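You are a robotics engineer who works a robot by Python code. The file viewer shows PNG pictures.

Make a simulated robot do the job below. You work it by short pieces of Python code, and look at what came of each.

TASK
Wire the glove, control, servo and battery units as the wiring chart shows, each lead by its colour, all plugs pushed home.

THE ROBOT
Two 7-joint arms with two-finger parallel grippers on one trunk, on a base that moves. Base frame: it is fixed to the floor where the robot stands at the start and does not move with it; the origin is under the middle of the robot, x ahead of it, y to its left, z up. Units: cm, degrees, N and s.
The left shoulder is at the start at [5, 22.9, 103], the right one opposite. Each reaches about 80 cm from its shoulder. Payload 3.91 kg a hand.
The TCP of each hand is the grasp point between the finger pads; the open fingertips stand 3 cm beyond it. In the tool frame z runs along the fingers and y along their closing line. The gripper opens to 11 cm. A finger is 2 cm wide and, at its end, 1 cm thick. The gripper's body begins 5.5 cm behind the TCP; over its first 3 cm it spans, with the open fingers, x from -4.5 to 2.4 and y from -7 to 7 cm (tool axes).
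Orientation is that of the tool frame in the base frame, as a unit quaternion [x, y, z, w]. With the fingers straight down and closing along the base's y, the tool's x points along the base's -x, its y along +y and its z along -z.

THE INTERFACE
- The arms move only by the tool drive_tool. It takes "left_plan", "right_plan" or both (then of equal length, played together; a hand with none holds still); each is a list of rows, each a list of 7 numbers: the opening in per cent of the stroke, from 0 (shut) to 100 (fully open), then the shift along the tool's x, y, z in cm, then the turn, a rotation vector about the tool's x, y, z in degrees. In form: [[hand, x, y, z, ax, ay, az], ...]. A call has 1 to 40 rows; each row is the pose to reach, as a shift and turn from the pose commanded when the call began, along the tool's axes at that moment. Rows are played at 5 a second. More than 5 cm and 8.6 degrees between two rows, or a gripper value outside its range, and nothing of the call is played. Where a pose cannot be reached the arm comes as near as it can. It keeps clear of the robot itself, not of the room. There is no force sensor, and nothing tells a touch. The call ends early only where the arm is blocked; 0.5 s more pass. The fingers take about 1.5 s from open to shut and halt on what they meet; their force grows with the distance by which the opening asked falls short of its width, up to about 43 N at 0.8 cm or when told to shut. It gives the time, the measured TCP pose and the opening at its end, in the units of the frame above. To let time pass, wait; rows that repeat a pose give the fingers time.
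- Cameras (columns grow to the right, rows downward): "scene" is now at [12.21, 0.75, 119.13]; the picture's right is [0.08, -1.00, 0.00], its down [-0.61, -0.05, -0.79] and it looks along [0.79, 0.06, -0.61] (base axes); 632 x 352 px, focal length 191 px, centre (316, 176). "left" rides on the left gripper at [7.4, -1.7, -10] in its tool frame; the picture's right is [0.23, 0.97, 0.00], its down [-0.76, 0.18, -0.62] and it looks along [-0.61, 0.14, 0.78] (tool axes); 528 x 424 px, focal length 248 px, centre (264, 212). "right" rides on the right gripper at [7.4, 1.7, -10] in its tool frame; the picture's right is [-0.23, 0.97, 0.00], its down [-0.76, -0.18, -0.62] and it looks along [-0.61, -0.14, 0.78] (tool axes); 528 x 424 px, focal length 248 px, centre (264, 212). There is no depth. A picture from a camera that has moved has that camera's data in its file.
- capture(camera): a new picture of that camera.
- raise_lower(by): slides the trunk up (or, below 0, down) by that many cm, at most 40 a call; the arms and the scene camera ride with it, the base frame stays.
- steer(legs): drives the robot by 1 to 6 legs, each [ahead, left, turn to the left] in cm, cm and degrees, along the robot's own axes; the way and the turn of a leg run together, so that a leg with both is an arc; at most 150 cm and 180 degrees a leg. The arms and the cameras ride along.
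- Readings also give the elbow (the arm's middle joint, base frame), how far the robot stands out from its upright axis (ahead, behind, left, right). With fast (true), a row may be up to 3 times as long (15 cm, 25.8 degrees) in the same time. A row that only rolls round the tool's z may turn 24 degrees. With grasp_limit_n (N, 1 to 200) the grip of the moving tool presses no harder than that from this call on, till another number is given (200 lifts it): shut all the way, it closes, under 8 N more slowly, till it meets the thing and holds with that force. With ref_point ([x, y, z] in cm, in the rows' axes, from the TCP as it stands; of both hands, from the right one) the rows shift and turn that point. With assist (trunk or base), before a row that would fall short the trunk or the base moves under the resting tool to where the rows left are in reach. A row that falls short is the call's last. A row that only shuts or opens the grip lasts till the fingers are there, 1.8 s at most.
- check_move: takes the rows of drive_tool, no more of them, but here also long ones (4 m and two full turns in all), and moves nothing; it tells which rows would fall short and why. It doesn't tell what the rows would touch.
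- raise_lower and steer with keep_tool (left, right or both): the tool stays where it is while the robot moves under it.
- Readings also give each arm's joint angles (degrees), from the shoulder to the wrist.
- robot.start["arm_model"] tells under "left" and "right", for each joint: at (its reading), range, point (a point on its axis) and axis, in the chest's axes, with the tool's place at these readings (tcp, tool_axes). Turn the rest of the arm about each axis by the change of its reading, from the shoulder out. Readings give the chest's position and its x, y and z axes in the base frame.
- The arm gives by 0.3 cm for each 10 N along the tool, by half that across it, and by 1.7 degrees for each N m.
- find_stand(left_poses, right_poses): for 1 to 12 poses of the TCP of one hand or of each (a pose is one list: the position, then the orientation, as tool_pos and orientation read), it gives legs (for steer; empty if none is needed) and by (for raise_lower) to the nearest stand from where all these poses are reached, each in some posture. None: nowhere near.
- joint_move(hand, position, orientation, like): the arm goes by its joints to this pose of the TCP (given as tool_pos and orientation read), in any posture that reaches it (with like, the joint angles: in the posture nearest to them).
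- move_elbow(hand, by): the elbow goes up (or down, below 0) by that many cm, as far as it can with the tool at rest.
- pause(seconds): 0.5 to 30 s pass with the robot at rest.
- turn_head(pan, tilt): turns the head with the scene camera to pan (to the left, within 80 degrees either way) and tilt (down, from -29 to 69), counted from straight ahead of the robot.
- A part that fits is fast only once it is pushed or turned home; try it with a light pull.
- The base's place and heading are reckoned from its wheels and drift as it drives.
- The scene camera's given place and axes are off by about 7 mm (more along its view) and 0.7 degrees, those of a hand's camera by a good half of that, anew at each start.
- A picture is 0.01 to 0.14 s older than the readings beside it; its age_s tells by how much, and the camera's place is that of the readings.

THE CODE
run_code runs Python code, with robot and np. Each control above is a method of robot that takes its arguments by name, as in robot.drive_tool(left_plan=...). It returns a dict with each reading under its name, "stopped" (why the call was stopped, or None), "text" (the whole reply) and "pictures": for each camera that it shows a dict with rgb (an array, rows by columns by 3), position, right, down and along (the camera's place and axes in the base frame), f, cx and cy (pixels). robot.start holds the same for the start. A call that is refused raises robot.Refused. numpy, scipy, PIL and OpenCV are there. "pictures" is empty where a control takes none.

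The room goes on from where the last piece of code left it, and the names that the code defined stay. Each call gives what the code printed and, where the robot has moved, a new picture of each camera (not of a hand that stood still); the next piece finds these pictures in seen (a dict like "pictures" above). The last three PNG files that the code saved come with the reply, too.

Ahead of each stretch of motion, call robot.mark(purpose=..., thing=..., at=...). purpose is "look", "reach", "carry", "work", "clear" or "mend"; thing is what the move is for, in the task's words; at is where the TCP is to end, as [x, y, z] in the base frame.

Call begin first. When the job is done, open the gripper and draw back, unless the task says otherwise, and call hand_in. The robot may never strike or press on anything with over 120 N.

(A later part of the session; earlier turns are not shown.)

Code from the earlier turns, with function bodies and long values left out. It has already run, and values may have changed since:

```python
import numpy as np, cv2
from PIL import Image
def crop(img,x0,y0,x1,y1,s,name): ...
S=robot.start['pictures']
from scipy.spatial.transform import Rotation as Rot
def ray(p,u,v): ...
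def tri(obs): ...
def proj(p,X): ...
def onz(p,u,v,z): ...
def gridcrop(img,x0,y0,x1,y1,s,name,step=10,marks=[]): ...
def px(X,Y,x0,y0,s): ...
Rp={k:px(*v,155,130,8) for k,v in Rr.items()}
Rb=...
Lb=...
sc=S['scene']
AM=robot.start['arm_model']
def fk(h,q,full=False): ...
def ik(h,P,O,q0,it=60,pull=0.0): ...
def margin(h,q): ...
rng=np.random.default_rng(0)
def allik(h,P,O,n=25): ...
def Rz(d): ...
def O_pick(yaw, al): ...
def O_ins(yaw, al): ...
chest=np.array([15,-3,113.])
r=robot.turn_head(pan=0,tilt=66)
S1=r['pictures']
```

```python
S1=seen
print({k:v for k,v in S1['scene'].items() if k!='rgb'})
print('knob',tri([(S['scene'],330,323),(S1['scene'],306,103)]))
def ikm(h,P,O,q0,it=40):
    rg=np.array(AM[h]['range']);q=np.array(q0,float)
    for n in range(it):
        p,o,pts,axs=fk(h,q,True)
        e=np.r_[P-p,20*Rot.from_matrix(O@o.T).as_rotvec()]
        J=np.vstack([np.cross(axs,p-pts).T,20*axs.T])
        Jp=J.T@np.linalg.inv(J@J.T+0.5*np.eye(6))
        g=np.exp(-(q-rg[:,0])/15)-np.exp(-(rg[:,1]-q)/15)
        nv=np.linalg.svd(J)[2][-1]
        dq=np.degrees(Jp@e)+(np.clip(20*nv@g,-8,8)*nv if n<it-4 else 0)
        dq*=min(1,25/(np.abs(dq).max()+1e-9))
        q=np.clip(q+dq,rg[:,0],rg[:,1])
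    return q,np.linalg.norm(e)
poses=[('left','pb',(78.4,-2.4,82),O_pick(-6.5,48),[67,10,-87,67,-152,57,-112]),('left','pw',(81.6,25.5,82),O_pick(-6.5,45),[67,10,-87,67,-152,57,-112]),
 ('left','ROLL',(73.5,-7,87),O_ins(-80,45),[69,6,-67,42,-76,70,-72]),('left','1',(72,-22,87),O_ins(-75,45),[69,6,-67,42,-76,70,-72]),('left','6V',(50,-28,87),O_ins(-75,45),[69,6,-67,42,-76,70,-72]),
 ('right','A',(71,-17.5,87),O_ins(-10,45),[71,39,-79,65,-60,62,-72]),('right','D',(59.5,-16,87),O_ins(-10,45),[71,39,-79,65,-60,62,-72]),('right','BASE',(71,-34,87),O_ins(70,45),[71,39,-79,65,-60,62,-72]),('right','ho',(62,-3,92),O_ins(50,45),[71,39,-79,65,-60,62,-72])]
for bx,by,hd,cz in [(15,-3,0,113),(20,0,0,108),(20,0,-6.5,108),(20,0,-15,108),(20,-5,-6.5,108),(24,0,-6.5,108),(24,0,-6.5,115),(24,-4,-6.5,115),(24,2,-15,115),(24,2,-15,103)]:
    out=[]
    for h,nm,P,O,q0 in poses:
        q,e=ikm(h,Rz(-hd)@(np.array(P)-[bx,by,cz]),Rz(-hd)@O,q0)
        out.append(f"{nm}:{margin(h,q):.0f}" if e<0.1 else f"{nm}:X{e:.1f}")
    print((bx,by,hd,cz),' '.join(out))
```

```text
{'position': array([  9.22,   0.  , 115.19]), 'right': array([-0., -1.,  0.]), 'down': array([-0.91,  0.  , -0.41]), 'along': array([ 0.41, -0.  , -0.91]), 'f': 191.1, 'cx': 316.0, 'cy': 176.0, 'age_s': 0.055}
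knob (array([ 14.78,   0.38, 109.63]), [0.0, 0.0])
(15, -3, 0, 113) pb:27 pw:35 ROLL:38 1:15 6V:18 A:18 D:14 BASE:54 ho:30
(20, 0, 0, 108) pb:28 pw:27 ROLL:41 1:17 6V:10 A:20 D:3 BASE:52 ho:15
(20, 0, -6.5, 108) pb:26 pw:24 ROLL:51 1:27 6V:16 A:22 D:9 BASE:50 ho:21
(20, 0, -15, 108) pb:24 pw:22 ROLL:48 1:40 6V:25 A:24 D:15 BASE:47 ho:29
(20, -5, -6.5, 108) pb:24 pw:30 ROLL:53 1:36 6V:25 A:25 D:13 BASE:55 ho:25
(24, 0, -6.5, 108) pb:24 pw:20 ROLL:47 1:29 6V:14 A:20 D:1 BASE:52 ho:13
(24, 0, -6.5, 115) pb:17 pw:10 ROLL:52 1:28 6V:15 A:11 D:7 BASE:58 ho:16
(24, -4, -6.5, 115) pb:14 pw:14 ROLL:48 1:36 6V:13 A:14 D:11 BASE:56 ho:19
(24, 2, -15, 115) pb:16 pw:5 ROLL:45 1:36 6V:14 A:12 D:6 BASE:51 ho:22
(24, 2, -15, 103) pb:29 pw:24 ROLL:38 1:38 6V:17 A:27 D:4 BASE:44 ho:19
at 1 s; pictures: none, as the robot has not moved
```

```python
def TP(r,h): return np.array(r[h+'_tool_pos'],float),Rot.from_quat(r[h+'_orientation']).as_matrix()
P0,O0=TP(robot.start,'left')
cl=S['left'];Rc=np.c_[cl['right'],cl['down'],cl['along']]
print('cam in tool',O0.T@(cl['position']-P0),'\n',O0.T@Rc)
P0r,O0r=TP(robot.start,'right');cr=S['right'];print('cam in tool',O0r.T@(cr['position']-P0r),'\n',O0r.T@np.c_[cr['right'],cr['down'],cr['along']])
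im=np.array(Image.fromarray(S['scene']['rgb'][0:160,0:240]).resize((1440,960),Image.BICUBIC)).copy()
im=np.clip((im/255.)**0.6*255,0,255).astype(np.uint8)
def drawbox(im,cam,T,lo,hi,col,s=6,x0=0,y0=0):
    import itertools
    c=[np.array(a) for a in itertools.product(*zip(lo,hi))]
    for i in range(8):
        for j in range(i):
            if (c[i]!=c[j]).sum()==1:
                a=(proj(cam,T(c[i]))-[x0,y0]+0.5)*s;b=(proj(cam,T(c[j]))-[x0,y0]+0.5)*s
                cv2.line(im,tuple(a.astype(int)),tuple(b.astype(int)),col,1)
drawbox(im,sc,lambda p:cl['position']+Rc@p,(-2.1,-2.1,-2.3),(2.1,2.1,0),(255,0,0))
drawbox(im,sc,lambda p:P0+O0@p,(-2.4,-7,-8.5),(2.4,7,-5.5),(0,255,0))
drawbox(im,sc,lambda p:P0+O0@p,(-1,5.5,-5.5),(1,6.5,3),(0,255,255))
drawbox(im,sc,lambda p:P0+O0@p,(-1,-6.5,-5.5),(1,-5.5,3),(0,255,255))
Image.fromarray(im).save('a.png')
im=np.array(Image.fromarray(S['left']['rgb']).resize((528*3,424*3),Image.BICUBIC)).copy()
im=np.clip((im/255.)**0.6*255,0,255).astype(np.uint8)
drawbox(im,cl,lambda p:P0+O0@p,(-1,5.5,-5.5),(1,6.5,3),(0,255,255),3)
drawbox(im,cl,lambda p:P0+O0@p,(-1,-6.5,-5.5),(1,-5.5,3),(0,255,255),3)
Image.fromarray(im[330:950]).save('b.png')
```

```text
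cam in tool [ 7.32 -1.64 -9.97] 
 [[ 0.23 -0.76 -0.61]
 [ 0.97  0.18  0.14]
 [ 0.   -0.62  0.78]]
cam in tool [  7.39   1.63 -10.19] 
 [[-0.23 -0.76 -0.61]
 [ 0.97 -0.18 -0.14]
 [ 0.   -0.62  0.78]]
at 1 s; pictures: a.png, b.png
```

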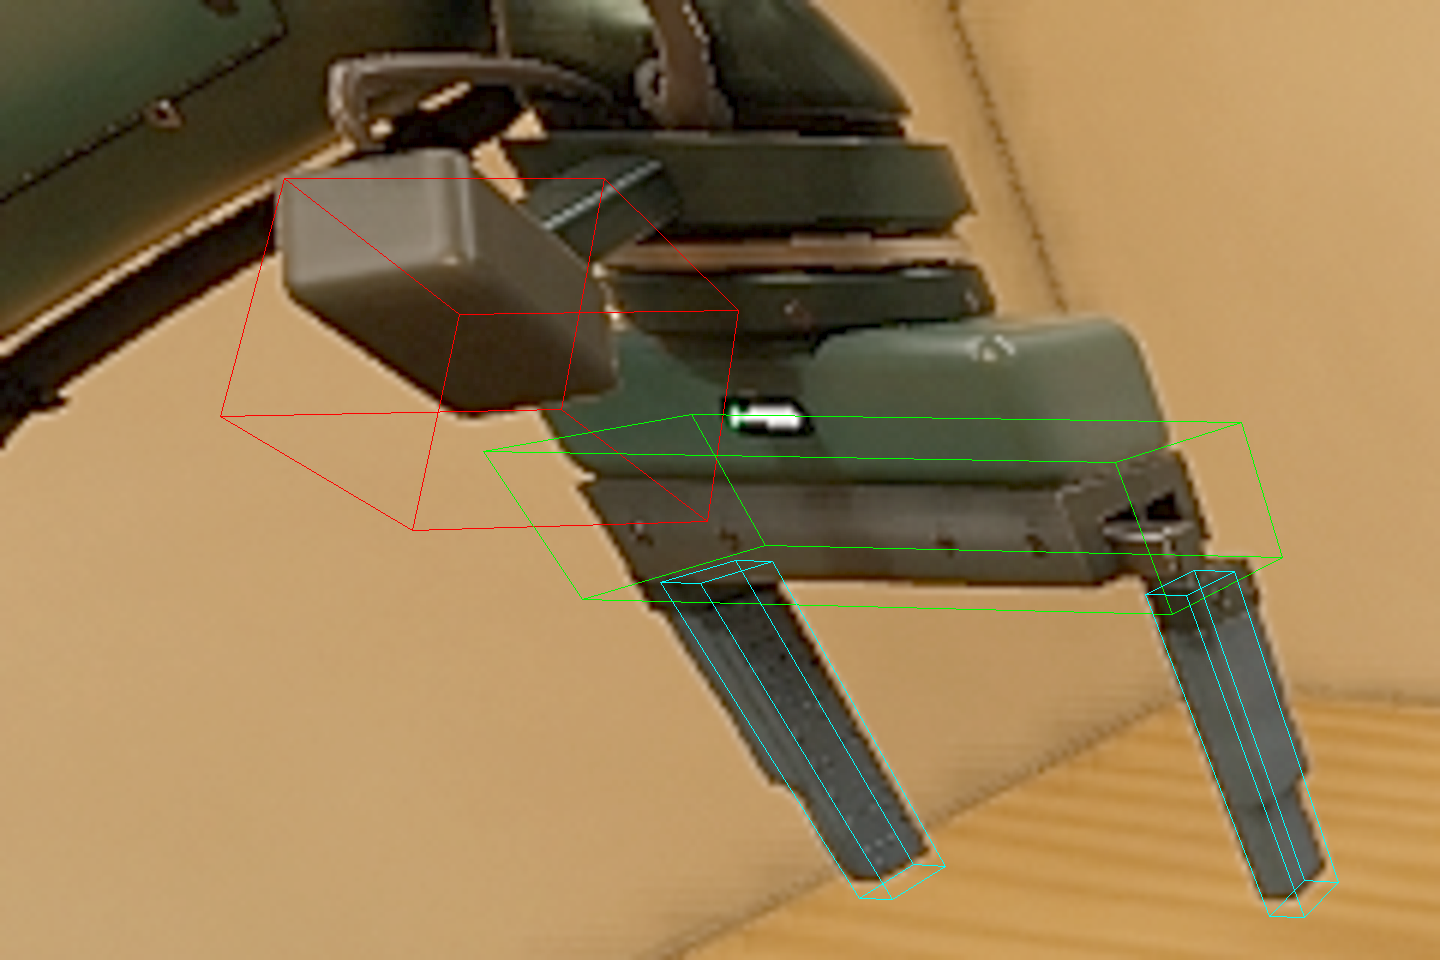

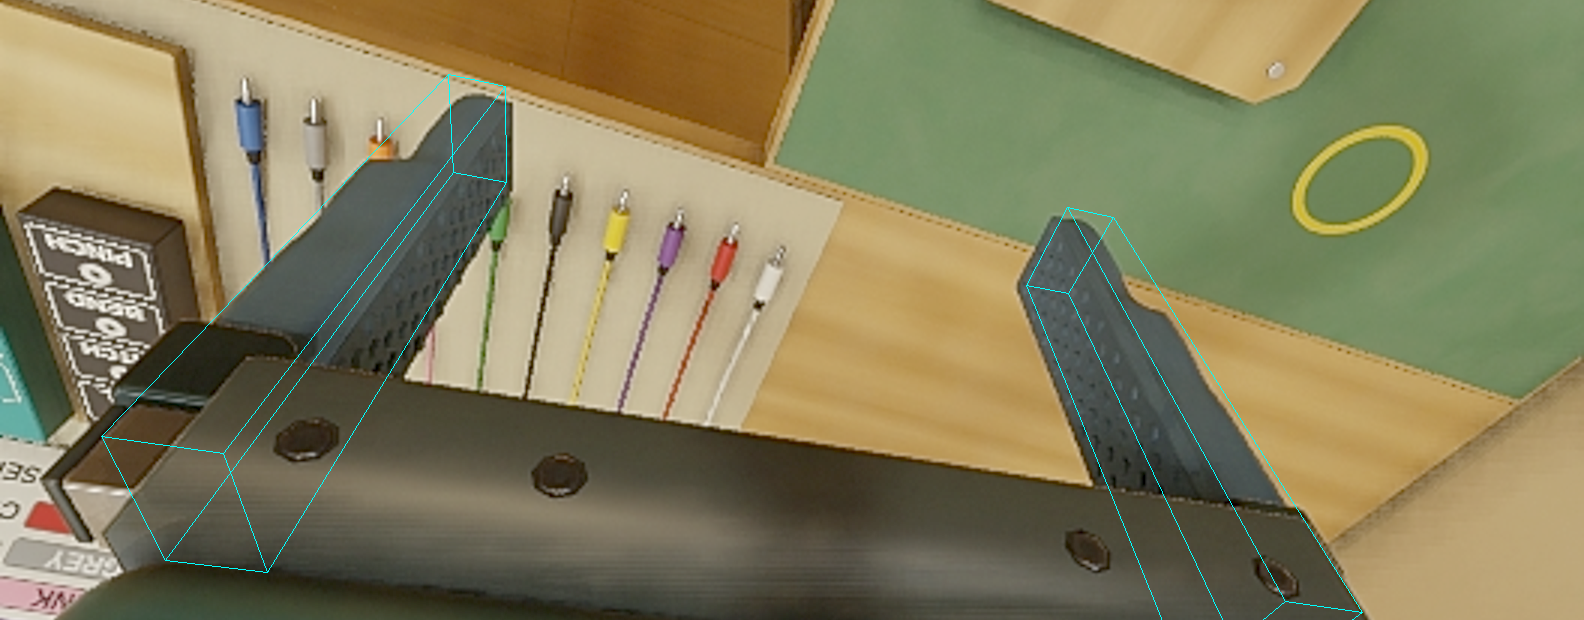

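```python
qL=[69,6,-67,42,-76,70,-72];qR=[71,39,-79,65,-60,62,-72]
poses=[('left','pb',(78.4,-2.4,82),O_pick(-6.5,48),[67,10,-87,67,-152,57,-112]),('left','pw',(81.6,25.5,82),O_pick(-6.5,45),[67,10,-87,67,-152,57,-112]),
 ('left','lift',(60,6,111),O_ins(-80,45),qL),('left','ROLL',(73.5,-7,87),O_ins(-85,45),qL),('left','1',(72,-22,87),O_ins(-85,45),qL),('left','4',(60.5,-20.5,87),O_ins(-85,45),qL),('left','6V',(50,-28,87),O_ins(-75,45),qL),
 ('right','A',(71,-17.5,87),O_ins(-10,45),qR),('right','D',(59.5,-16,87),O_ins(-10,45),qR),('right','BASE',(71,-34,87),O_ins(80,45),qR),('right','SP',(56,-33,87),O_ins(80,45),qR),('right','5V',(51,-24,87),O_ins(60,45),qR),('right','ho',(60,0,94),O_ins(70,45),qR),('right','ho2',(60,0,94),O_ins(20,45),qR)]
for bx,by,hd,cz in [(15,-3,-12,103),(17,-3,-12,103),(17,-3,-12,108),(17,-3,-12,112),(17,-3,-6,108),(14,-3,-12,108),(17,0,-15,108),(17,-6,-8,108)]:
    out=[]
    for h,nm,P,O,q0 in poses:
        q,e=ikm(h,Rz(-hd)@(np.array(P)-[bx,by,cz]),Rz(-hd)@O,q0)
        out.append(f"{nm}:{margin(h,q):.0f}" if e<0.1 else f"{nm}:X{e:.1f}")
    print((bx,by,hd,cz),' '.join(out))
bx,by,hd,cz=17,-3,-12,108
for h,nm,P,O,q0 in poses:
    q,e=ikm(h,Rz(-hd)@(np.array(P)-[bx,by,cz]),Rz(-hd)@O,q0)
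    print(nm,np.round(q),np.round(Rz(hd)@fk(h,q,True)[2][3]+[bx,by,cz]))
```

```text
(15, -3, -12, 103) pb:31 pw:37 lift:35 ROLL:55 1:36 4:46 6V:30 A:33 D:23 BASE:34 SP:46 5V:17 ho:40 ho2:30
(17, -3, -12, 103) pb:30 pw:36 lift:33 ROLL:57 1:38 4:42 6V:29 A:32 D:19 BASE:37 SP:42 5V:13 ho:41 ho2:30
(17, -3, -12, 108) pb:25 pw:30 lift:27 ROLL:59 1:38 4:44 6V:29 A:26 D:21 BASE:39 SP:44 5V:14 ho:40 ho2:29
(17, -3, -12, 112) pb:21 pw:24 lift:23 ROLL:59 1:37 4:46 6V:23 A:22 D:18 BASE:41 SP:46 5V:17 ho:41 ho2:27
(17, -3, -6, 108) pb:27 pw:32 lift:31 ROLL:51 1:28 4:38 6V:23 A:25 D:16 BASE:42 SP:39 5V:10 ho:34 ho2:27
(14, -3, -12, 108) pb:27 pw:35 lift:33 ROLL:57 1:34 4:46 6V:31 A:28 D:24 BASE:35 SP:49 5V:21 ho:40 ho2:29
(17, 0, -15, 108) pb:25 pw:26 lift:24 ROLL:58 1:37 4:45 6V:27 A:26 D:21 BASE:34 SP:47 5V:19 ho:41 ho2:30
(17, -6, -8, 108) pb:25 pw:35 lift:30 ROLL:58 1:36 4:43 6V:30 A:27 D:21 BASE:44 SP:37 5V:10 ho:39 ho2:27
pb [  85.   30. -105.   92. -139.   63.  -94.] [ 57.  26. 105.]
pw [  70.   69.  -87.   95. -134.   40. -127.] [ 44.  43. 104.]
lift [ 92.  66. -58. 117. -64.  75. -11.] [ 46.  43. 109.]
ROLL [ 69.  37. -72.  85. -82.  55. -36.] [54. 30. 99.]
1 [ 75.  15. -79.  70. -88.  49. -26.] [ 57.  18. 100.]
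4 [  73.   23.  -83.  100. -108.   48.    4.] [ 56.  23. 100.]
6V [  77.    6.  -92.  107. -135.   56.   48.] [ 56.  13. 101.]
A [  92.   20. -106.   99. -138.   70.   92.] [ 45. -41. 108.]
D [  96.   21. -111.  123. -140.   83.  110.] [ 44. -42. 110.]
BASE [ 79.  36. -82.  54. -54.  76. -82.] [ 39. -48. 103.]
SP [ 70.  65. -78. 100. -58.  64. -69.] [ 25. -56. 103.]
5V [ 70.  69. -84. 130. -91.  41. -18.] [ 23. -57. 104.]
ho [ 89.  19. -89. 104. -94.  45.   4.] [ 45. -41. 107.]
ho2 [  99.    6.  -98.  112. -130.   71.   85.] [ 47. -34. 112.]
at 1 s; pictures: none, as the robot has not moved
```

```python
robot.mark(purpose='reach',thing='leads and wiring board',at=[58,15.5,106])
r=robot.steer(legs=[[15.2,-1.8,-10]])
print(r['text'])
r=robot.turn_head(pan=8,tilt=38)
print(r['text'])
```

```text
time_s: 3.0
left_tool_pos: [57.92, 15.58, 106.01]
left_orientation: [0.087, 0.996, 0.001, 0.0]
left_opening: 11.02
left_joint angles: [114.8, 54.4, -79.7, 103.9, -66.8, 115.2, -123.9]
left_elbow: [45.18, 39.57, 111.74]
right_tool_pos: [52.31, -21.39, 115.01]
right_orientation: [0.086, 0.996, 0.0, 0.0]
right_opening: 11.01
right_joint angles: [126.7, 27.3, -82.9, 83.9, -57.4, 115.2, -113.8]
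right_elbow: [35.88, -42.87, 120.07]
trunk travel left (down, up): [-25.0, 25.3]
robot x, y, heading: [14.95, -2.99, -9.9]
stands out: [44.5, 29.5, 53.6, 41.9]
chest position: [14.89, -2.94, 102.96]
chest axes: [[0.9851, -0.1723, -0.0002], [0.1723, 0.9851, 0.0], [0.0002, 0.0, 1.0]]
head pan, tilt: [0.0, 65.9]
time_s: 4.3
left_tool_pos: [57.97, 15.57, 106.02]
left_orientation: [0.087, 0.996, 0.001, 0.0]
left_opening: 11.02
left_joint angles: [114.8, 54.4, -79.7, 103.9, -66.8, 115.2, -123.9]
left_elbow: [45.42, 39.65, 111.38]
right_tool_pos: [52.35, -21.41, 115.02]
right_orientation: [0.086, 0.996, 0.0, 0.0]
right_opening: 11.01
right_joint angles: [126.7, 27.3, -82.9, 83.9, -57.4, 115.2, -113.8]
right_elbow: [36.38, -42.52, 120.16]
trunk travel left (down, up): [-25.0, 25.3]
robot x, y, heading: [14.7, -2.98, -10.1]
stands out: [44.5, 29.5, 53.6, 41.9]
chest position: [14.93, -2.95, 102.96]
chest axes: [[0.985, -0.1725, 0.0], [0.1725, 0.985, 0.0], [0.0, 0.0, 1.0]]
head pan, tilt: [8.1, 38.0]
at 4 s; pictures: scene, right, left
```

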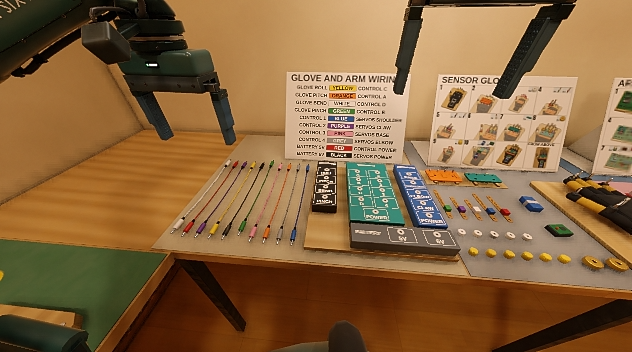

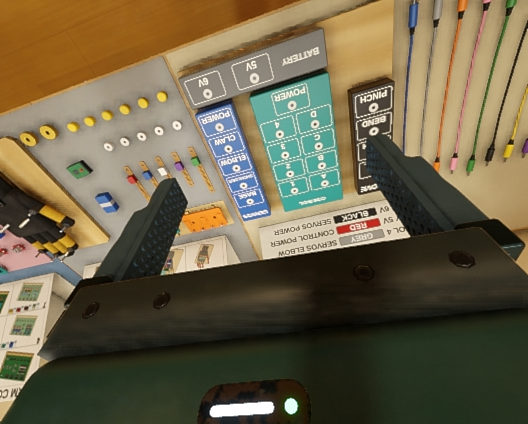

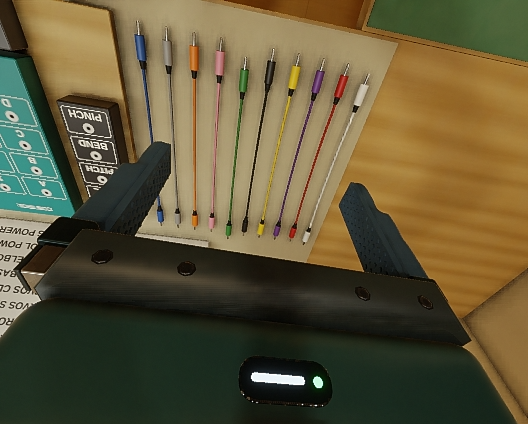

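```python
S2=seen;R2=r
for k,v in S2.items(): print(k,{a:b for a,b in v.items() if a!='rgb'})
crop(S2['scene']['rgb'],280,68,415,165,9,'a.png')
gridcrop(S2['right']['rgb'],175,25,410,225,6,'b.png')
gridcrop(S2['left']['rgb'],120,10,380,250,5,'c.png')
for i in range(6):
    c=robot.capture(camera='left');print(c.get('left_tool_pos'),c.get('left_orientation'),c['pictures']['left']['position'],c['pictures']['left']['along']*100, c['pictures']['left']['rgb'][100:103,100,0])
print(c['text'])
```

```text
scene {'position': array([ 27.09,  -3.82, 119.06]), 'right': array([-0.03, -1.  ,  0.  ]), 'down': array([-0.62,  0.02, -0.79]), 'along': array([ 0.79, -0.03, -0.62]), 'f': 191.1, 'cx': 316.0, 'cy': 176.0, 'age_s': 0.047}
right {'position': array([ 45.4 , -18.44, 124.87]), 'right': array([ 0.39,  0.92, -0.  ]), 'down': array([ 0.72, -0.31,  0.62]), 'along': array([ 0.57, -0.25, -0.78]), 'f': 248.3, 'cx': 264.0, 'cy': 212.0, 'age_s': 0.046}
left {'position': array([ 50.48,  15.31, 116.03]), 'right': array([-0.06,  1.  , -0.  ]), 'down': array([0.78, 0.04, 0.62]), 'along': array([ 0.62,  0.03, -0.78]), 'f': 248.3, 'cx': 264.0, 'cy': 212.0, 'age_s': 0.048}
None None [ 50.48  15.31 116.03] [ 62.33   3.49 -78.13] [42 45 52]
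None None [ 50.48  15.31 116.03] [ 62.33   3.49 -78.13] [41 44 51]
None None [ 50.48  15.31 116.03] [ 62.33   3.49 -78.13] [41 41 49]
None None [ 50.48  15.31 116.03] [ 62.33   3.49 -78.13] [42 45 53]
None None [ 50.48  15.31 116.03] [ 62.33   3.49 -78.13] [44 47 55]
None None [ 50.48  15.31 116.03] [ 62.33   3.49 -78.13] [44 48 55]
taken
at 4 s; pictures: a.png, b.png, c.png
```

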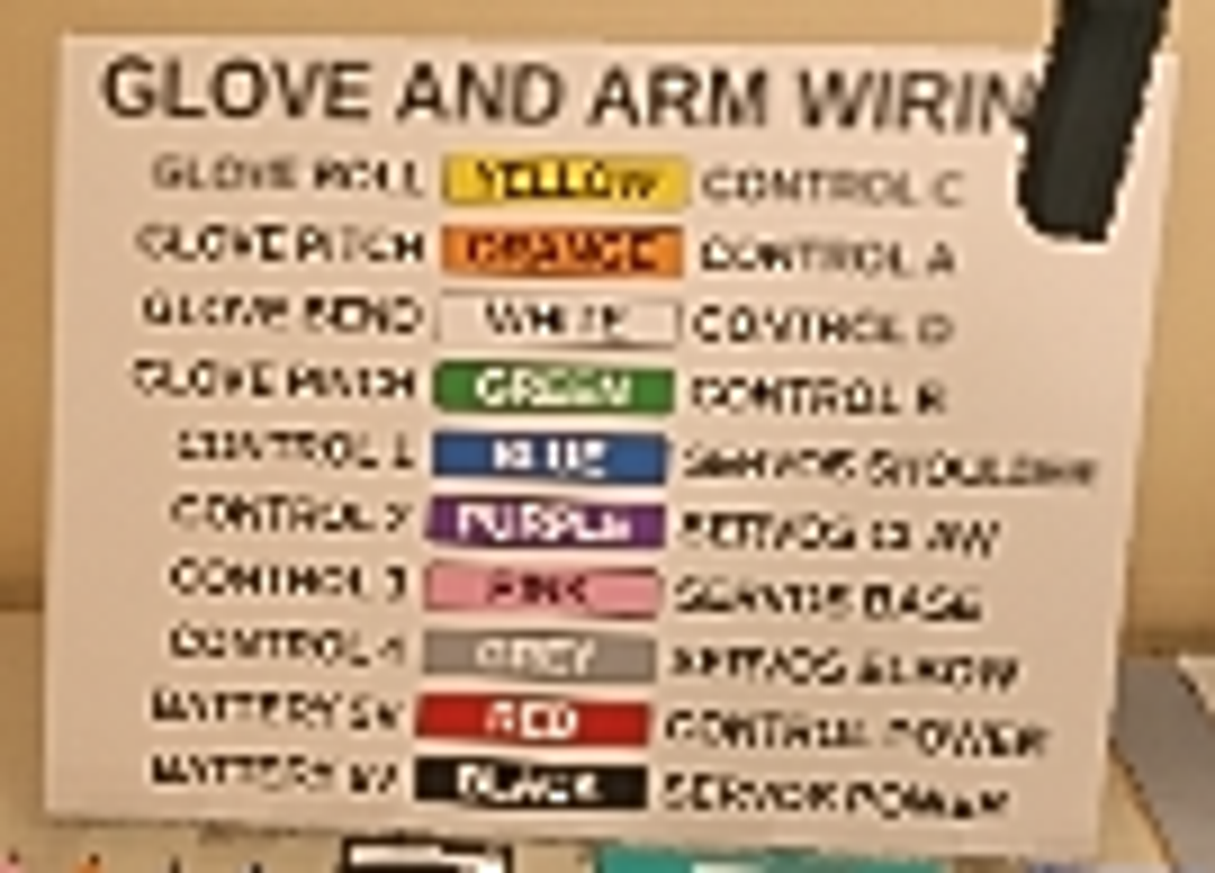

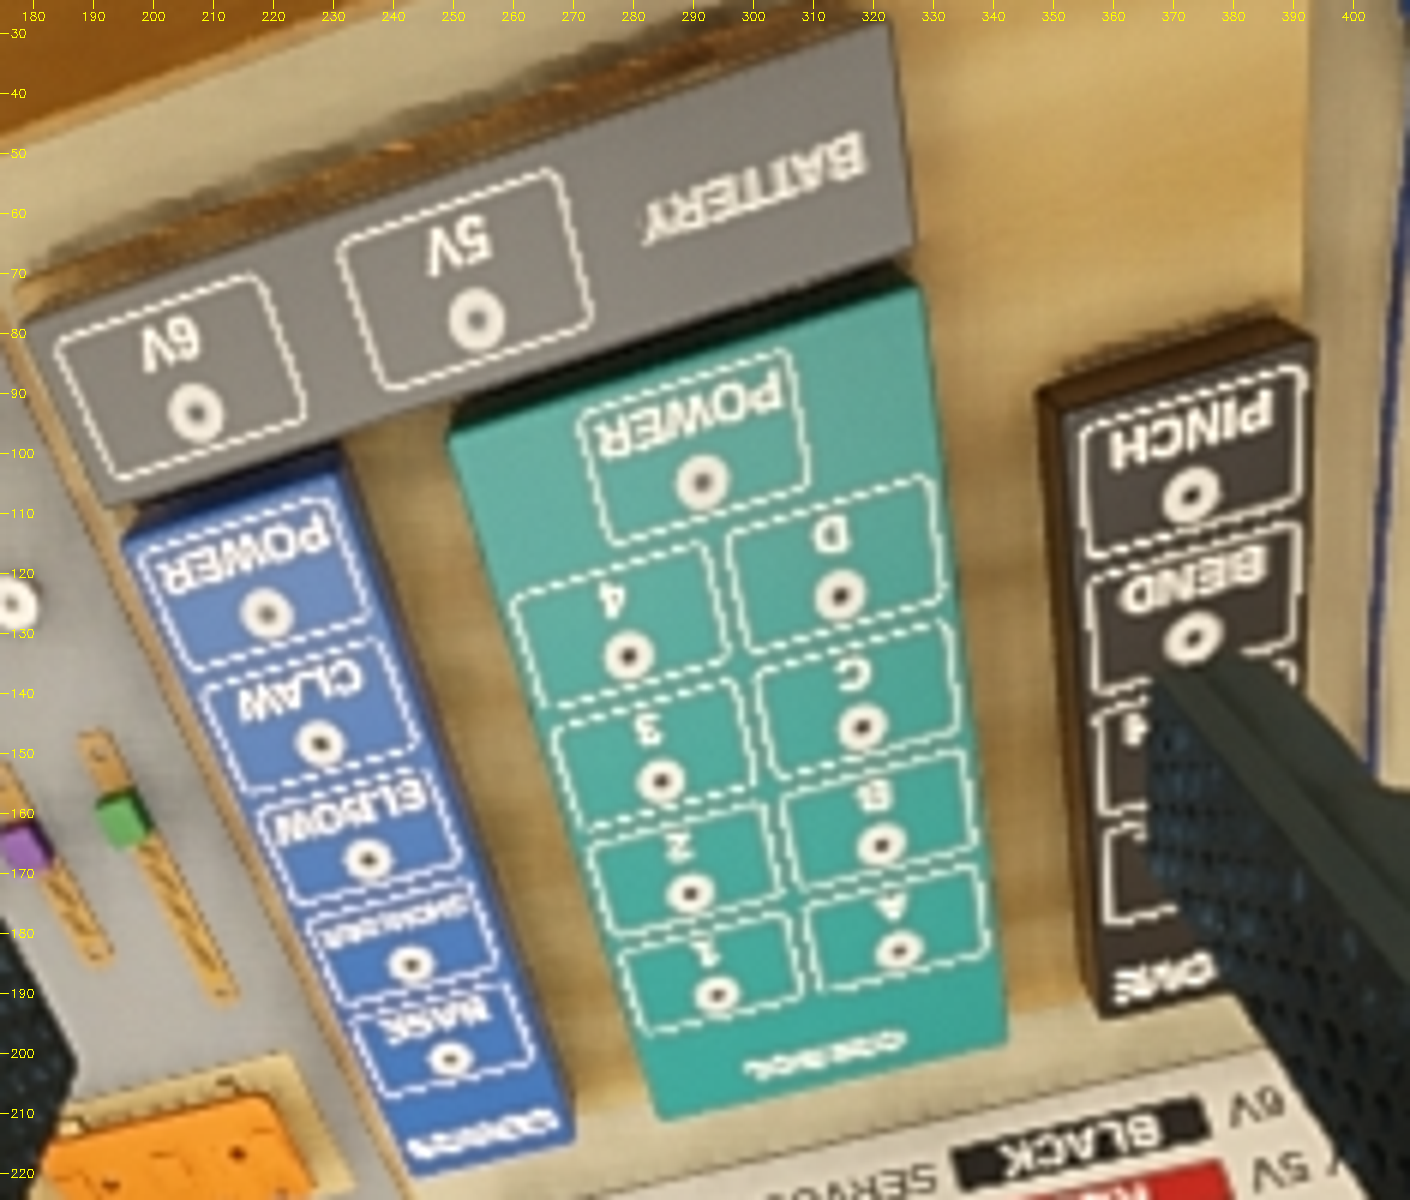

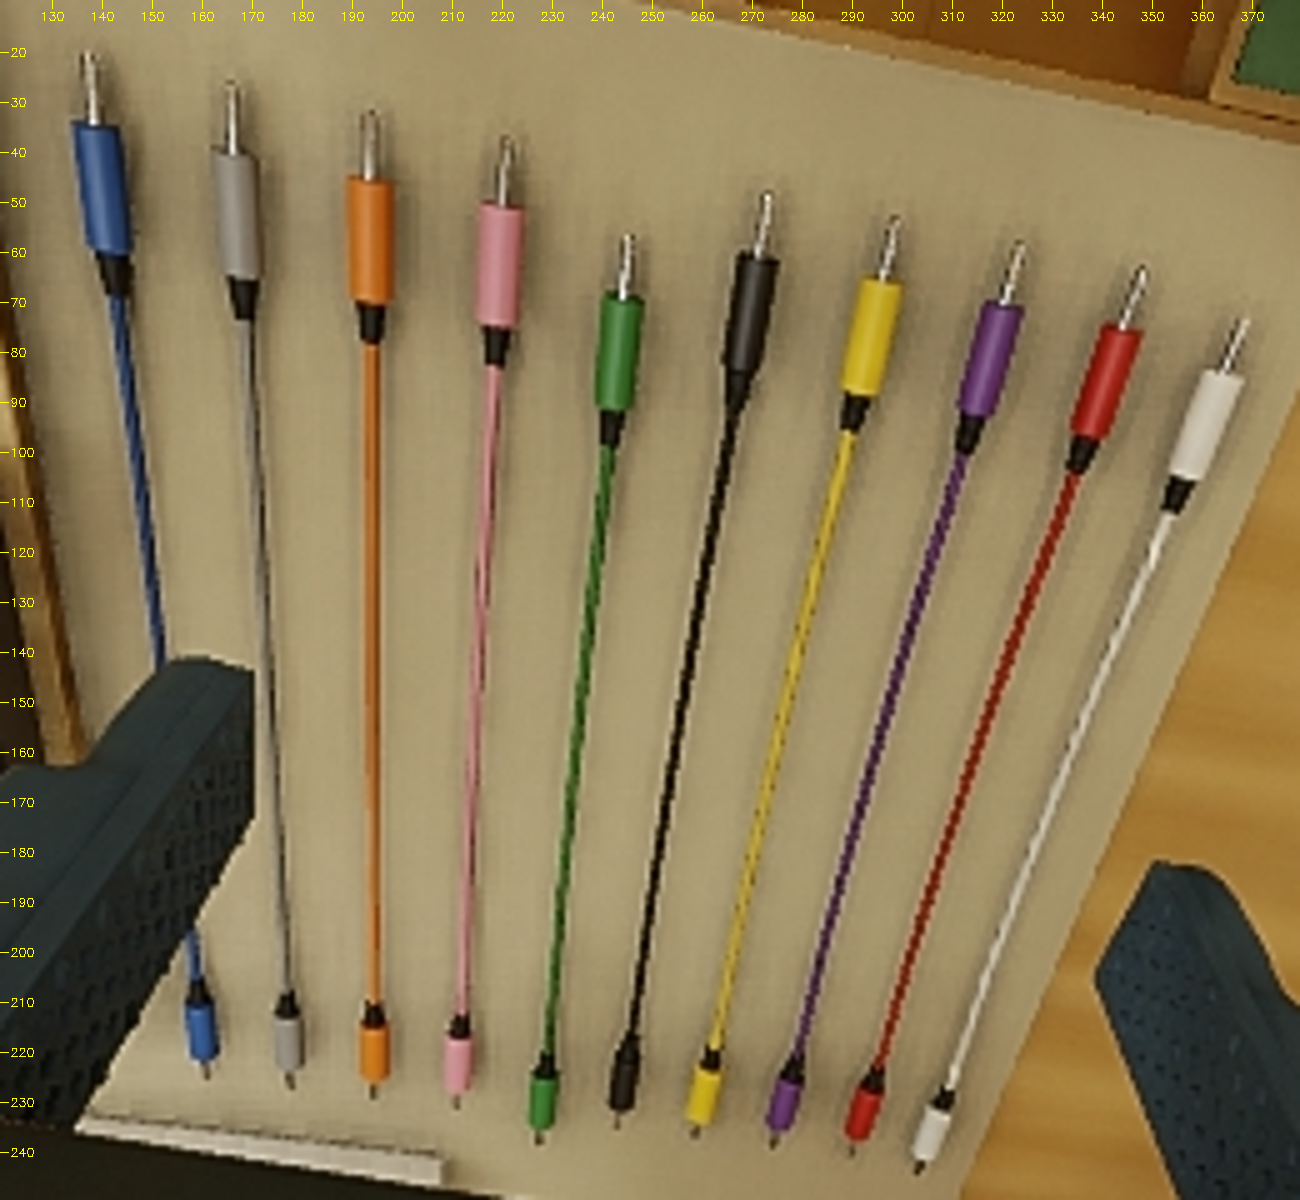

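```python
src=r'''
import numpy as np, cv2
from scipy.spatial.transform import Rotation as Rot
from scipy.optimize import least_squares
def corr(p,d):
    R=np.c_[p['right'],p['down'],p['along']];R=Rot.from_matrix(R).as_matrix()
    q=dict(p);q['position']=np.array(p['position'])+R@d[:3];R=R@Rot.from_rotvec(np.radians(d[3:6])).as_matrix()
    q['right'],q['down'],q['along']=R.T;return q
def projN(p,X):
    d=np.asarray(X,float)-p['position'];z=d@p['along']
    return np.stack([p['cx']+p['f']*(d@p['right'])/z,p['cy']+p['f']*(d@p['down'])/z],-1)
def rectify(p,c,half,res,ex=(1,0,0),ey=(0,1,0),img=None):
    n=int(round(half/res));g=np.arange(-n,n+1)*res
    X=np.array(c)+g[:,None,None]*np.array(ex)+g[None,:,None]*np.array(ey)
    uv=projN(p,X).astype(np.float32)
    return cv2.remap(p['rgb'] if img is None else img,uv[...,0],uv[...,1],cv2.INTER_CUBIC),g
def findring(p,c,search=0.8,ro=0.62,ri=0.2):
    uv=projN(p,c);H,W=p['rgb'].shape[:2]
    dist=(np.array(c)-p['position'])@p['along']
    if dist<3 or not(8<uv[0]<W-8 and 8<uv[1]<H-8): return None,0
    res=0.03;im,g=rectify(p,c,search+0.81,res,img=p['rgb'].min(2).astype(np.float32))
    t=np.arange(-27,28)*res;rr=np.hypot(t[:,None],t[None,:])
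    T=cv2.GaussianBlur(((rr<ro)&(rr>ri)).astype(np.float32),(0,0),max(1,0.55*dist/p['f']/res))
    m=cv2.matchTemplate(im,T,cv2.TM_CCOEFF_NORMED);i,j=np.unravel_index(m.argmax(),m.shape)
    if not(0<i<m.shape[0]-1 and 0<j<m.shape[1]-1): return None,0
    di=0.5*(m[i-1,j]-m[i+1,j])/(m[i-1,j]-2*m[i,j]+m[i+1,j]);dj=0.5*(m[i,j-1]-m[i,j+1])/(m[i,j-1]-2*m[i,j]+m[i,j+1])
    X=np.array(c)+[g[0]+(i+di+27)*res,g[0]+(j+dj+27)*res,0]
    return projN(p,X),float(m[i,j])
'''
exec(src)
names=list(Rp);MAP={k:onz(S['right'],*Rp[k],84) for k in names}
PICS=[]
def addpic(cam,p,stand=1,search=0.8,thr=0.8,show=True,use=None):
    pc=corr(p,CAL[cam]);obs={}
    for k in (use or names):
        uv,s=findring(pc,MAP[k],search)
        if s>thr: obs[k]=(uv,s)
    PICS.append(dict(cam=cam,p=p,stand=stand,obs=obs))
    if show: print(cam,{k:(round(s,2),np.round(onz(pc,*uv,MAP[k][2])-MAP[k],2)[:2].tolist()) for k,(uv,s) in obs.items()})
    return PICS[-1]
CAL={c:np.zeros(6) for c in ['left','right','scene']}
addpic('right',S['right'],0);addpic('left',S['left'],0,1.3);addpic('scene',S1['scene'],0,1.3)
addpic('right',S2['right'],1);addpic('left',S2['left'],1,1.3);addpic('scene',S2['scene'],1,1.3)
ims=[]
for P in PICS:
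    im,g=rectify(P['p'],(63,-20,84),16,0.07);ims.append(im[::-1,::-1])
Image.fromarray(np.vstack([np.hstack(ims[:3]),np.hstack(ims[3:])])).save('a.png')
```

```text
right {'6V': (0.82, [0.01, 0.01]), '5V': (0.81, [-0.01, 0.01]), 'SPOWER': (0.81, [-0.01, -0.02]), 'CLAW': (0.81, [0.02, -0.01]), 'BASE': (0.83, [0.01, -0.0]), 'CPOWER': (0.8, [0.0, 0.01]), '2': (0.82, [0.02, -0.0]), '1': (0.83, [-0.02, 0.02]), 'D': (0.82, [-0.02, -0.0]), 'A': (0.84, [0.04, -0.01]), 'PINCH': (0.83, [0.01, -0.02]), 'BEND': (0.85, [0.0, -0.02]), 'PITCH': (0.84, [-0.01, -0.01]), 'ROLL': (0.82, [0.0, -0.01])}
left {'PINCH': (0.81, [0.49, 0.42]), 'BEND': (0.83, [0.46, 0.45])}
scene {'B': (0.83, [-0.23, -0.3])}
right {'6V': (0.88, [-0.0, 0.05]), '5V': (0.9, [0.0, 0.05]), 'SPOWER': (0.83, [-0.01, 0.01]), 'CLAW': (0.81, [0.0, 0.0]), 'BASE': (0.83, [0.07, -0.06]), 'CPOWER': (0.85, [0.06, 0.03]), '4': (0.82, [0.04, 0.01]), '3': (0.82, [0.02, -0.02]), '2': (0.8, [0.08, -0.04]), '1': (0.81, [0.05, -0.03]), 'D': (0.81, [0.02, 0.0]), 'C': (0.81, [0.04, -0.04]), 'B': (0.8, [0.09, -0.04]), 'A': (0.82, [0.11, -0.07]), 'PINCH': (0.86, [0.1, -0.02]), 'BEND': (0.87, [0.12, -0.04])}
left {'C': (0.8, [0.82, 0.43]), 'B': (0.81, [0.84, 0.46]), 'A': (0.83, [0.85, 0.45]), 'PINCH': (0.86, [0.84, 0.3]), 'BEND': (0.83, [0.81, 0.32]), 'PITCH': (0.87, [0.8, 0.32])}
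scene {'D': (0.86, [-1.01, 0.11]), 'B': (0.84, [-0.79, 0.07]), 'PITCH': (0.81, [1.01, -0.06])}
at 4 s; pictures: a.png
```

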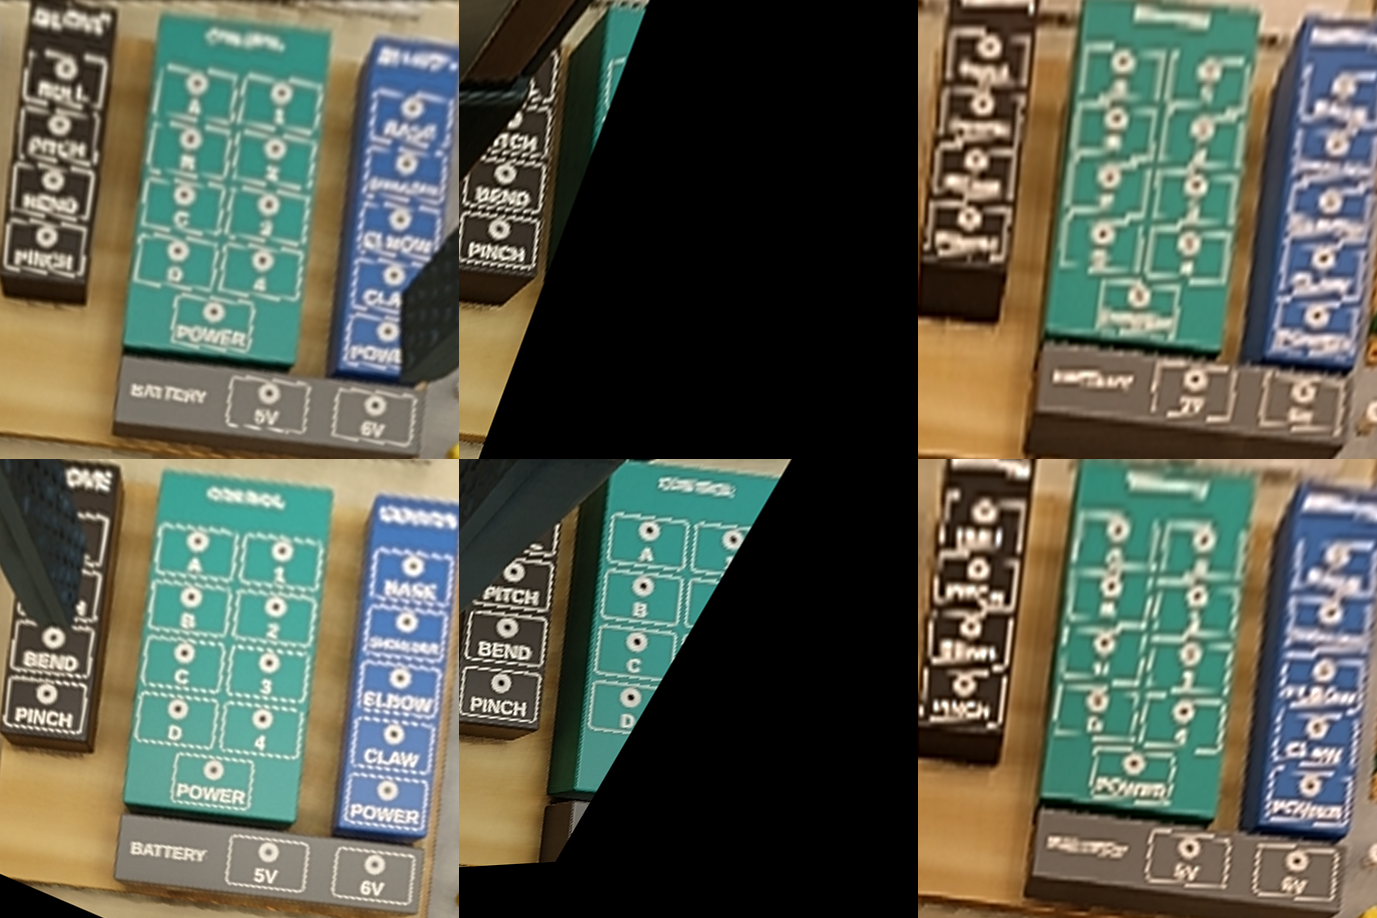

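```python
for ro in [0.62,0.68,0.72,0.76,0.8]:
    print(ro,[round(np.mean([findring(S2['right'],MAP[k],0.5,ro,ri)[1] for k in ['4','3','D','C','CLAW','PINCH']]),3) for ri in [0.15,0.2,0.25,0.3]])
im,g=rectify(S2['left'],(68,13,80.6),19,0.03);Image.fromarray(im[::-1,::-1]).save('a.png')
im,g=rectify(S2['left'],(54.5,3,80.6),4.5,0.01);Image.fromarray(im[::-1,::-1]).save('b.png')
```

```text
0.62 [np.float64(0.767), np.float64(0.82), np.float64(0.869), np.float64(0.894)]
0.68 [np.float64(0.841), np.float64(0.886), np.float64(0.922), np.float64(0.929)]
0.72 [np.float64(0.863), np.float64(0.904), np.float64(0.93), np.float64(0.924)]
0.76 [np.float64(0.852), np.float64(0.885), np.float64(0.896), np.float64(0.872)]
0.8 [np.float64(0.798), np.float64(0.823), np.float64(0.821), np.float64(0.779)]
at 4 s; pictures: a.png, b.png
```

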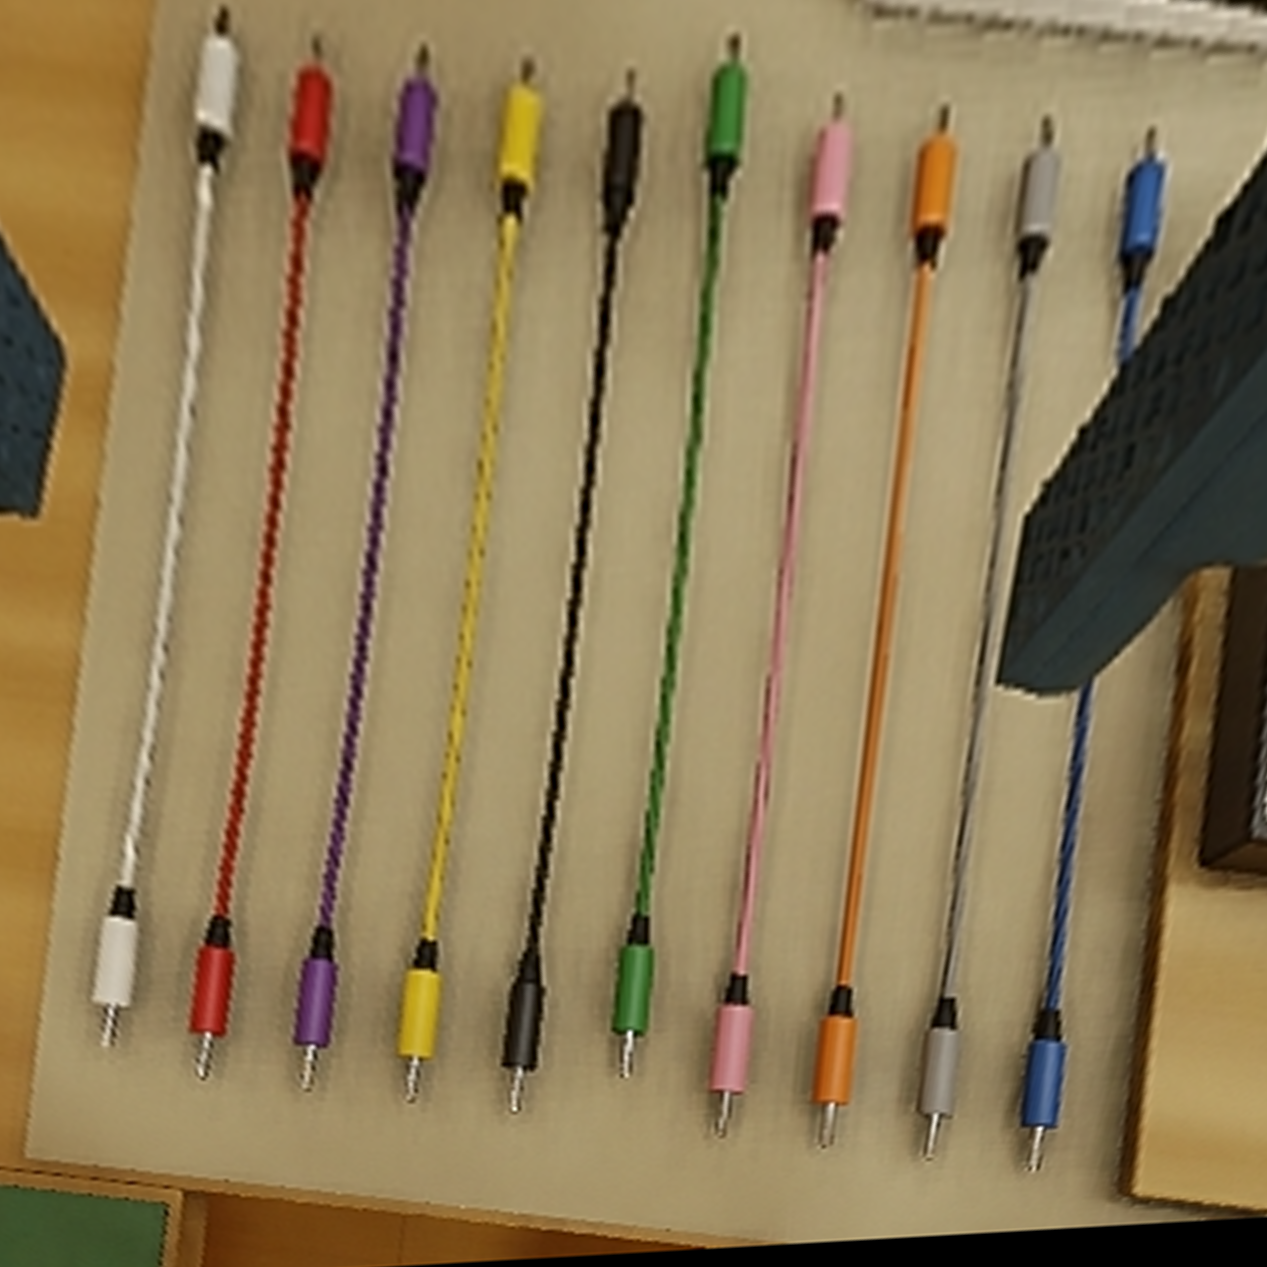

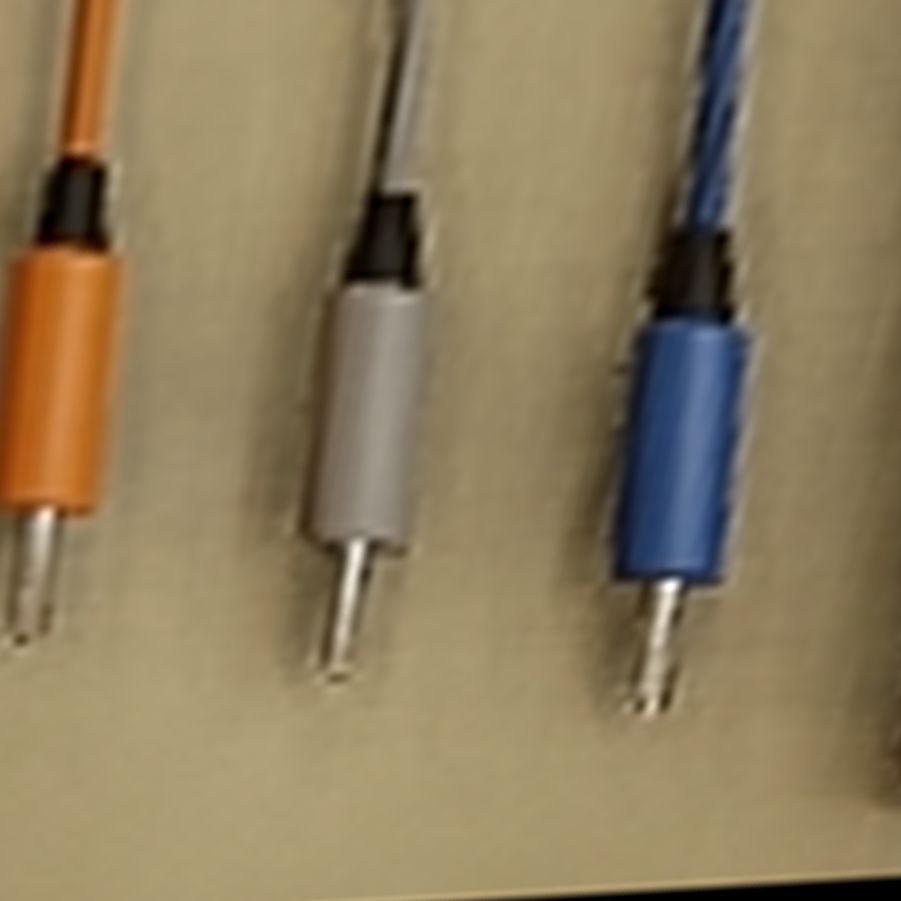

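```python
findring.__defaults__=(0.8,0.70,0.27)
PICS=[]
addpic('right',S['right'],0,show=False);addpic('left',S['left'],0,1.3,show=False)
addpic('right',S2['right'],1,show=False);addpic('left',S2['left'],1,1.3,show=False)
for P in PICS: print(P['cam'],{k:round(v[1],2) for k,v in P['obs'].items()})
far={'white':(217,88),'red':(312,113),'purple':(416,124),'yellow':(520,134),'black':(624,148),'green':(727,110),'pink':(832,170),'orange':(936,183),'grey':(1039,193),'blue':(1143,207)}
near={'white':(116,961),'red':(212,990),'purple':(317,1002),'yellow':(420,1012),'black':(523,1024),'green':(633,988),'pink':(732,1049),'orange':(835,1060),'grey':(939,1071),'blue':(1043,1083)}
for d,pre in [(far,'F'),(near,'N')]:
    for k,(X,Y) in d.items():
        w=np.array([68+(633-Y)*.03,13+(633-X)*.03,80.6]);MAP[pre+k]=w
        PICS[3]['obs'][pre+k]=(projN(S2['left'],w),0.5)
for k,v in Rb.items(): PICS[0]['obs']['N'+k]=(np.array(px(*v,320,95,7)),0.5)
for k,v in Lb.items(): PICS[1]['obs']['N'+k]=(np.array(px(*v,0,120,5)),0.5)
for k,v in {'blue':(108,1016),'grey':(198,1011),'orange':(290,1004),'pink':(381,998)}.items(): PICS[0]['obs']['F'+k]=(np.array(px(*v,320,95,7)),0.5)
src2=r'''
def run_ba(verbose=True):
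    keys=list(MAP);cams=['left','right','scene'];nk=len(keys);npic=len(PICS)
    grp=np.array([0 if k in names else 1 for k in keys])
    def unpack(x):
        cal={c:x[6*i:6*i+6] for i,c in enumerate(cams)};z=x[18:20];odo=x[20:23]
        X=np.c_[x[23:23+2*nk].reshape(-1,2),z[grp]];pn=x[23+2*nk:].reshape(-1,6);return cal,z,odo,X,pn
    idx=[[keys.index(k) for k in P['obs']] for P in PICS]
    uvs=[np.array([v[0] for v in P['obs'].values()]).reshape(-1,2) for P in PICS]
    sig=[np.array([0.25 if v[1]>0.6 else 0.5 for v in P['obs'].values()])*(2 if P['cam']=='scene' else 1) for P in PICS]
    def res(x,split=False):
        cal,z,odo,X,pn=unpack(x);out=[];per=[]
        for i,P in enumerate(PICS):
            if not idx[i]: per.append(np.zeros((0,2)));continue
            Y=X[idx[i]]
            if P['stand']==0: Y=(Y-[15,0,0])@Rz(odo[2]).T+[15+odo[0],odo[1],0]
            e=projN(corr(P['p'],cal[P['cam']]+pn[i]),Y)-uvs[i];per.append(e)
            e=e/sig[i][:,None];n=np.linalg.norm(e,axis=1,keepdims=True)+1e-9
            out.append((e*np.sqrt(2*np.log1p(n*n/8)*4)/n).ravel())
        if split: return per
        for c in cams: out.append(cal[c]/(np.array([.3,.3,.4,.35,.35,.35])*(2 if c=='scene' else 1)))
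        out.append(odo/[.3,.3,.2]);out.append((pn/[.05,.05,.05,.06,.06,.06]).ravel())
        for f in EXTRA: out.append(np.atleast_1d(f(cal,z,dict(zip(keys,X)))))
        return np.concatenate(out)
    x0=np.r_[np.concatenate([CAL[c] for c in cams]),MAP[names[0]][2],MAP['Fblue'][2],0,0,0,np.array([MAP[k][:2] for k in keys]).ravel(),np.concatenate([P.get('pn',np.zeros(6)) for P in PICS])]
    s=least_squares(res,x0,method='lm',max_nfev=12*len(x0))
    cal,z,odo,X,pn=unpack(s.x);C=np.linalg.pinv(s.jac.T@s.jac);sd=np.sqrt(np.diag(C))
    for c in cams: CAL[c]=cal[c].copy()
    for k,v in zip(keys,X): MAP[k]=v
    for P,n in zip(PICS,pn): P['pn']=n.copy()
    if verbose:
        for i,c in enumerate(cams): print(c,CAL[c],'+-',sd[6*i:6*i+6])
        print('z',z,sd[18:20],'odo',odo,'xy sd',sd[23:25])
        for P,e in list(zip(PICS,res(s.x,True)))[-8:]: print(P['cam'],len(e),'rms',np.round(np.sqrt((e**2).mean()),2) if len(e) else 0,P['pn'])
'''
exec(src2);EXTRA=[]
run_ba()
for k in MAP: print(k,MAP[k])
```

```text
right {'6V': 0.95, '5V': 0.95, 'SPOWER': 0.93, 'CLAW': 0.93, 'ELBOW': 0.92, 'SHOULDER': 0.88, 'BASE': 0.9, 'CPOWER': 0.93, '4': 0.92, '3': 0.93, '2': 0.94, '1': 0.92, 'D': 0.94, 'C': 0.91, 'B': 0.94, 'A': 0.95, 'PINCH': 0.94, 'BEND': 0.94, 'PITCH': 0.92, 'ROLL': 0.93}
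left {'PINCH': 0.92, 'BEND': 0.92}
right {'6V': 0.96, '5V': 0.95, 'SPOWER': 0.94, 'CLAW': 0.93, 'ELBOW': 0.93, 'SHOULDER': 0.92, 'BASE': 0.93, 'CPOWER': 0.95, '4': 0.94, '3': 0.93, '2': 0.93, '1': 0.94, 'D': 0.93, 'C': 0.92, 'B': 0.93, 'A': 0.93, 'PINCH': 0.94, 'BEND': 0.98}
left {'C': 0.92, 'B': 0.92, 'A': 0.93, 'PINCH': 0.92, 'BEND': 0.93, 'PITCH': 0.92}
left [ 0.06  0.02 -0.37  0.12 -0.07  0.12] +- [0.28 0.24 0.3  0.22 0.2  0.21]
right [-0.01  0.    0.4  -0.41  0.12  0.  ] +- [0.26 0.24 0.29 0.18 0.21 0.21]
scene [0. 0. 0. 0. 0. 0.] +- [0.6 0.6 0.8 0.7 0.7 0.7]
z [83.71 80.34] [0.48 0.51] odo [-0.04 -0.08  0.11] xy sd [0.29 0.38]
right 33 rms 0.11 [-0.02 -0.02  0.02  0.01 -0.03  0.  ]
left 9 rms 0.15 [ 0.02  0.01  0.01 -0.01  0.03 -0.  ]
right 18 rms 0.03 [ 0.02  0.02 -0.01 -0.02  0.03 -0.  ]
left 26 rms 0.11 [-0.02 -0.01 -0.02  0.02 -0.03  0.01]
6V [ 51.24 -30.32  83.71]
5V [ 52.1  -22.88  83.71]
SPOWER [ 56.45 -31.23  83.71]
CLAW [ 60.42 -31.68  83.71]
ELBOW [ 64.37 -32.14  83.71]
SHOULDER [ 68.33 -32.6   83.71]
BASE [ 72.27 -33.04  83.71]
CPOWER [ 57.86 -19.02  83.71]
4 [ 61.47 -22.45  83.71]
3 [ 65.43 -22.91  83.71]
2 [ 69.38 -23.37  83.71]
1 [ 73.34 -23.83  83.71]
D [ 62.15 -16.5   83.71]
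C [ 66.11 -16.97  83.71]
B [ 70.07 -17.42  83.71]
A [ 74.02 -17.87  83.71]
PINCH [63.2  -7.29 83.71]
BEND [67.16 -7.75 83.71]
PITCH [71.1  -8.21 83.71]
ROLL [75.07 -8.66 83.71]
Fwhite [84.52 25.56 80.34]
Fred [83.76 22.67 80.34]
Fpurple [83.42 19.51 80.34]
Fyellow [83.1  16.34 80.34]
Fblack [82.67 13.18 80.34]
Fgreen [83.81 10.05 80.34]
Fpink [81.98  6.86 80.34]
Forange [81.56  3.7  80.34]
Fgrey [81.24  0.54 80.34]
Fblue [80.79 -2.62 80.34]
Nwhite [58.01 28.69 80.34]
Nred [57.1  25.82 80.34]
Npurple [56.7  22.64 80.34]
Nyellow [56.44 19.48 80.34]
Nblack [56.   16.33 80.34]
Ngreen [57.13 12.97 80.34]
Npink [55.27  9.97 80.34]
Norange [54.92  6.83 80.34]
Ngrey [54.58  3.65 80.34]
Nblue [54.22  0.48 80.34]
at 4 s; pictures: none, as the robot has not moved
```

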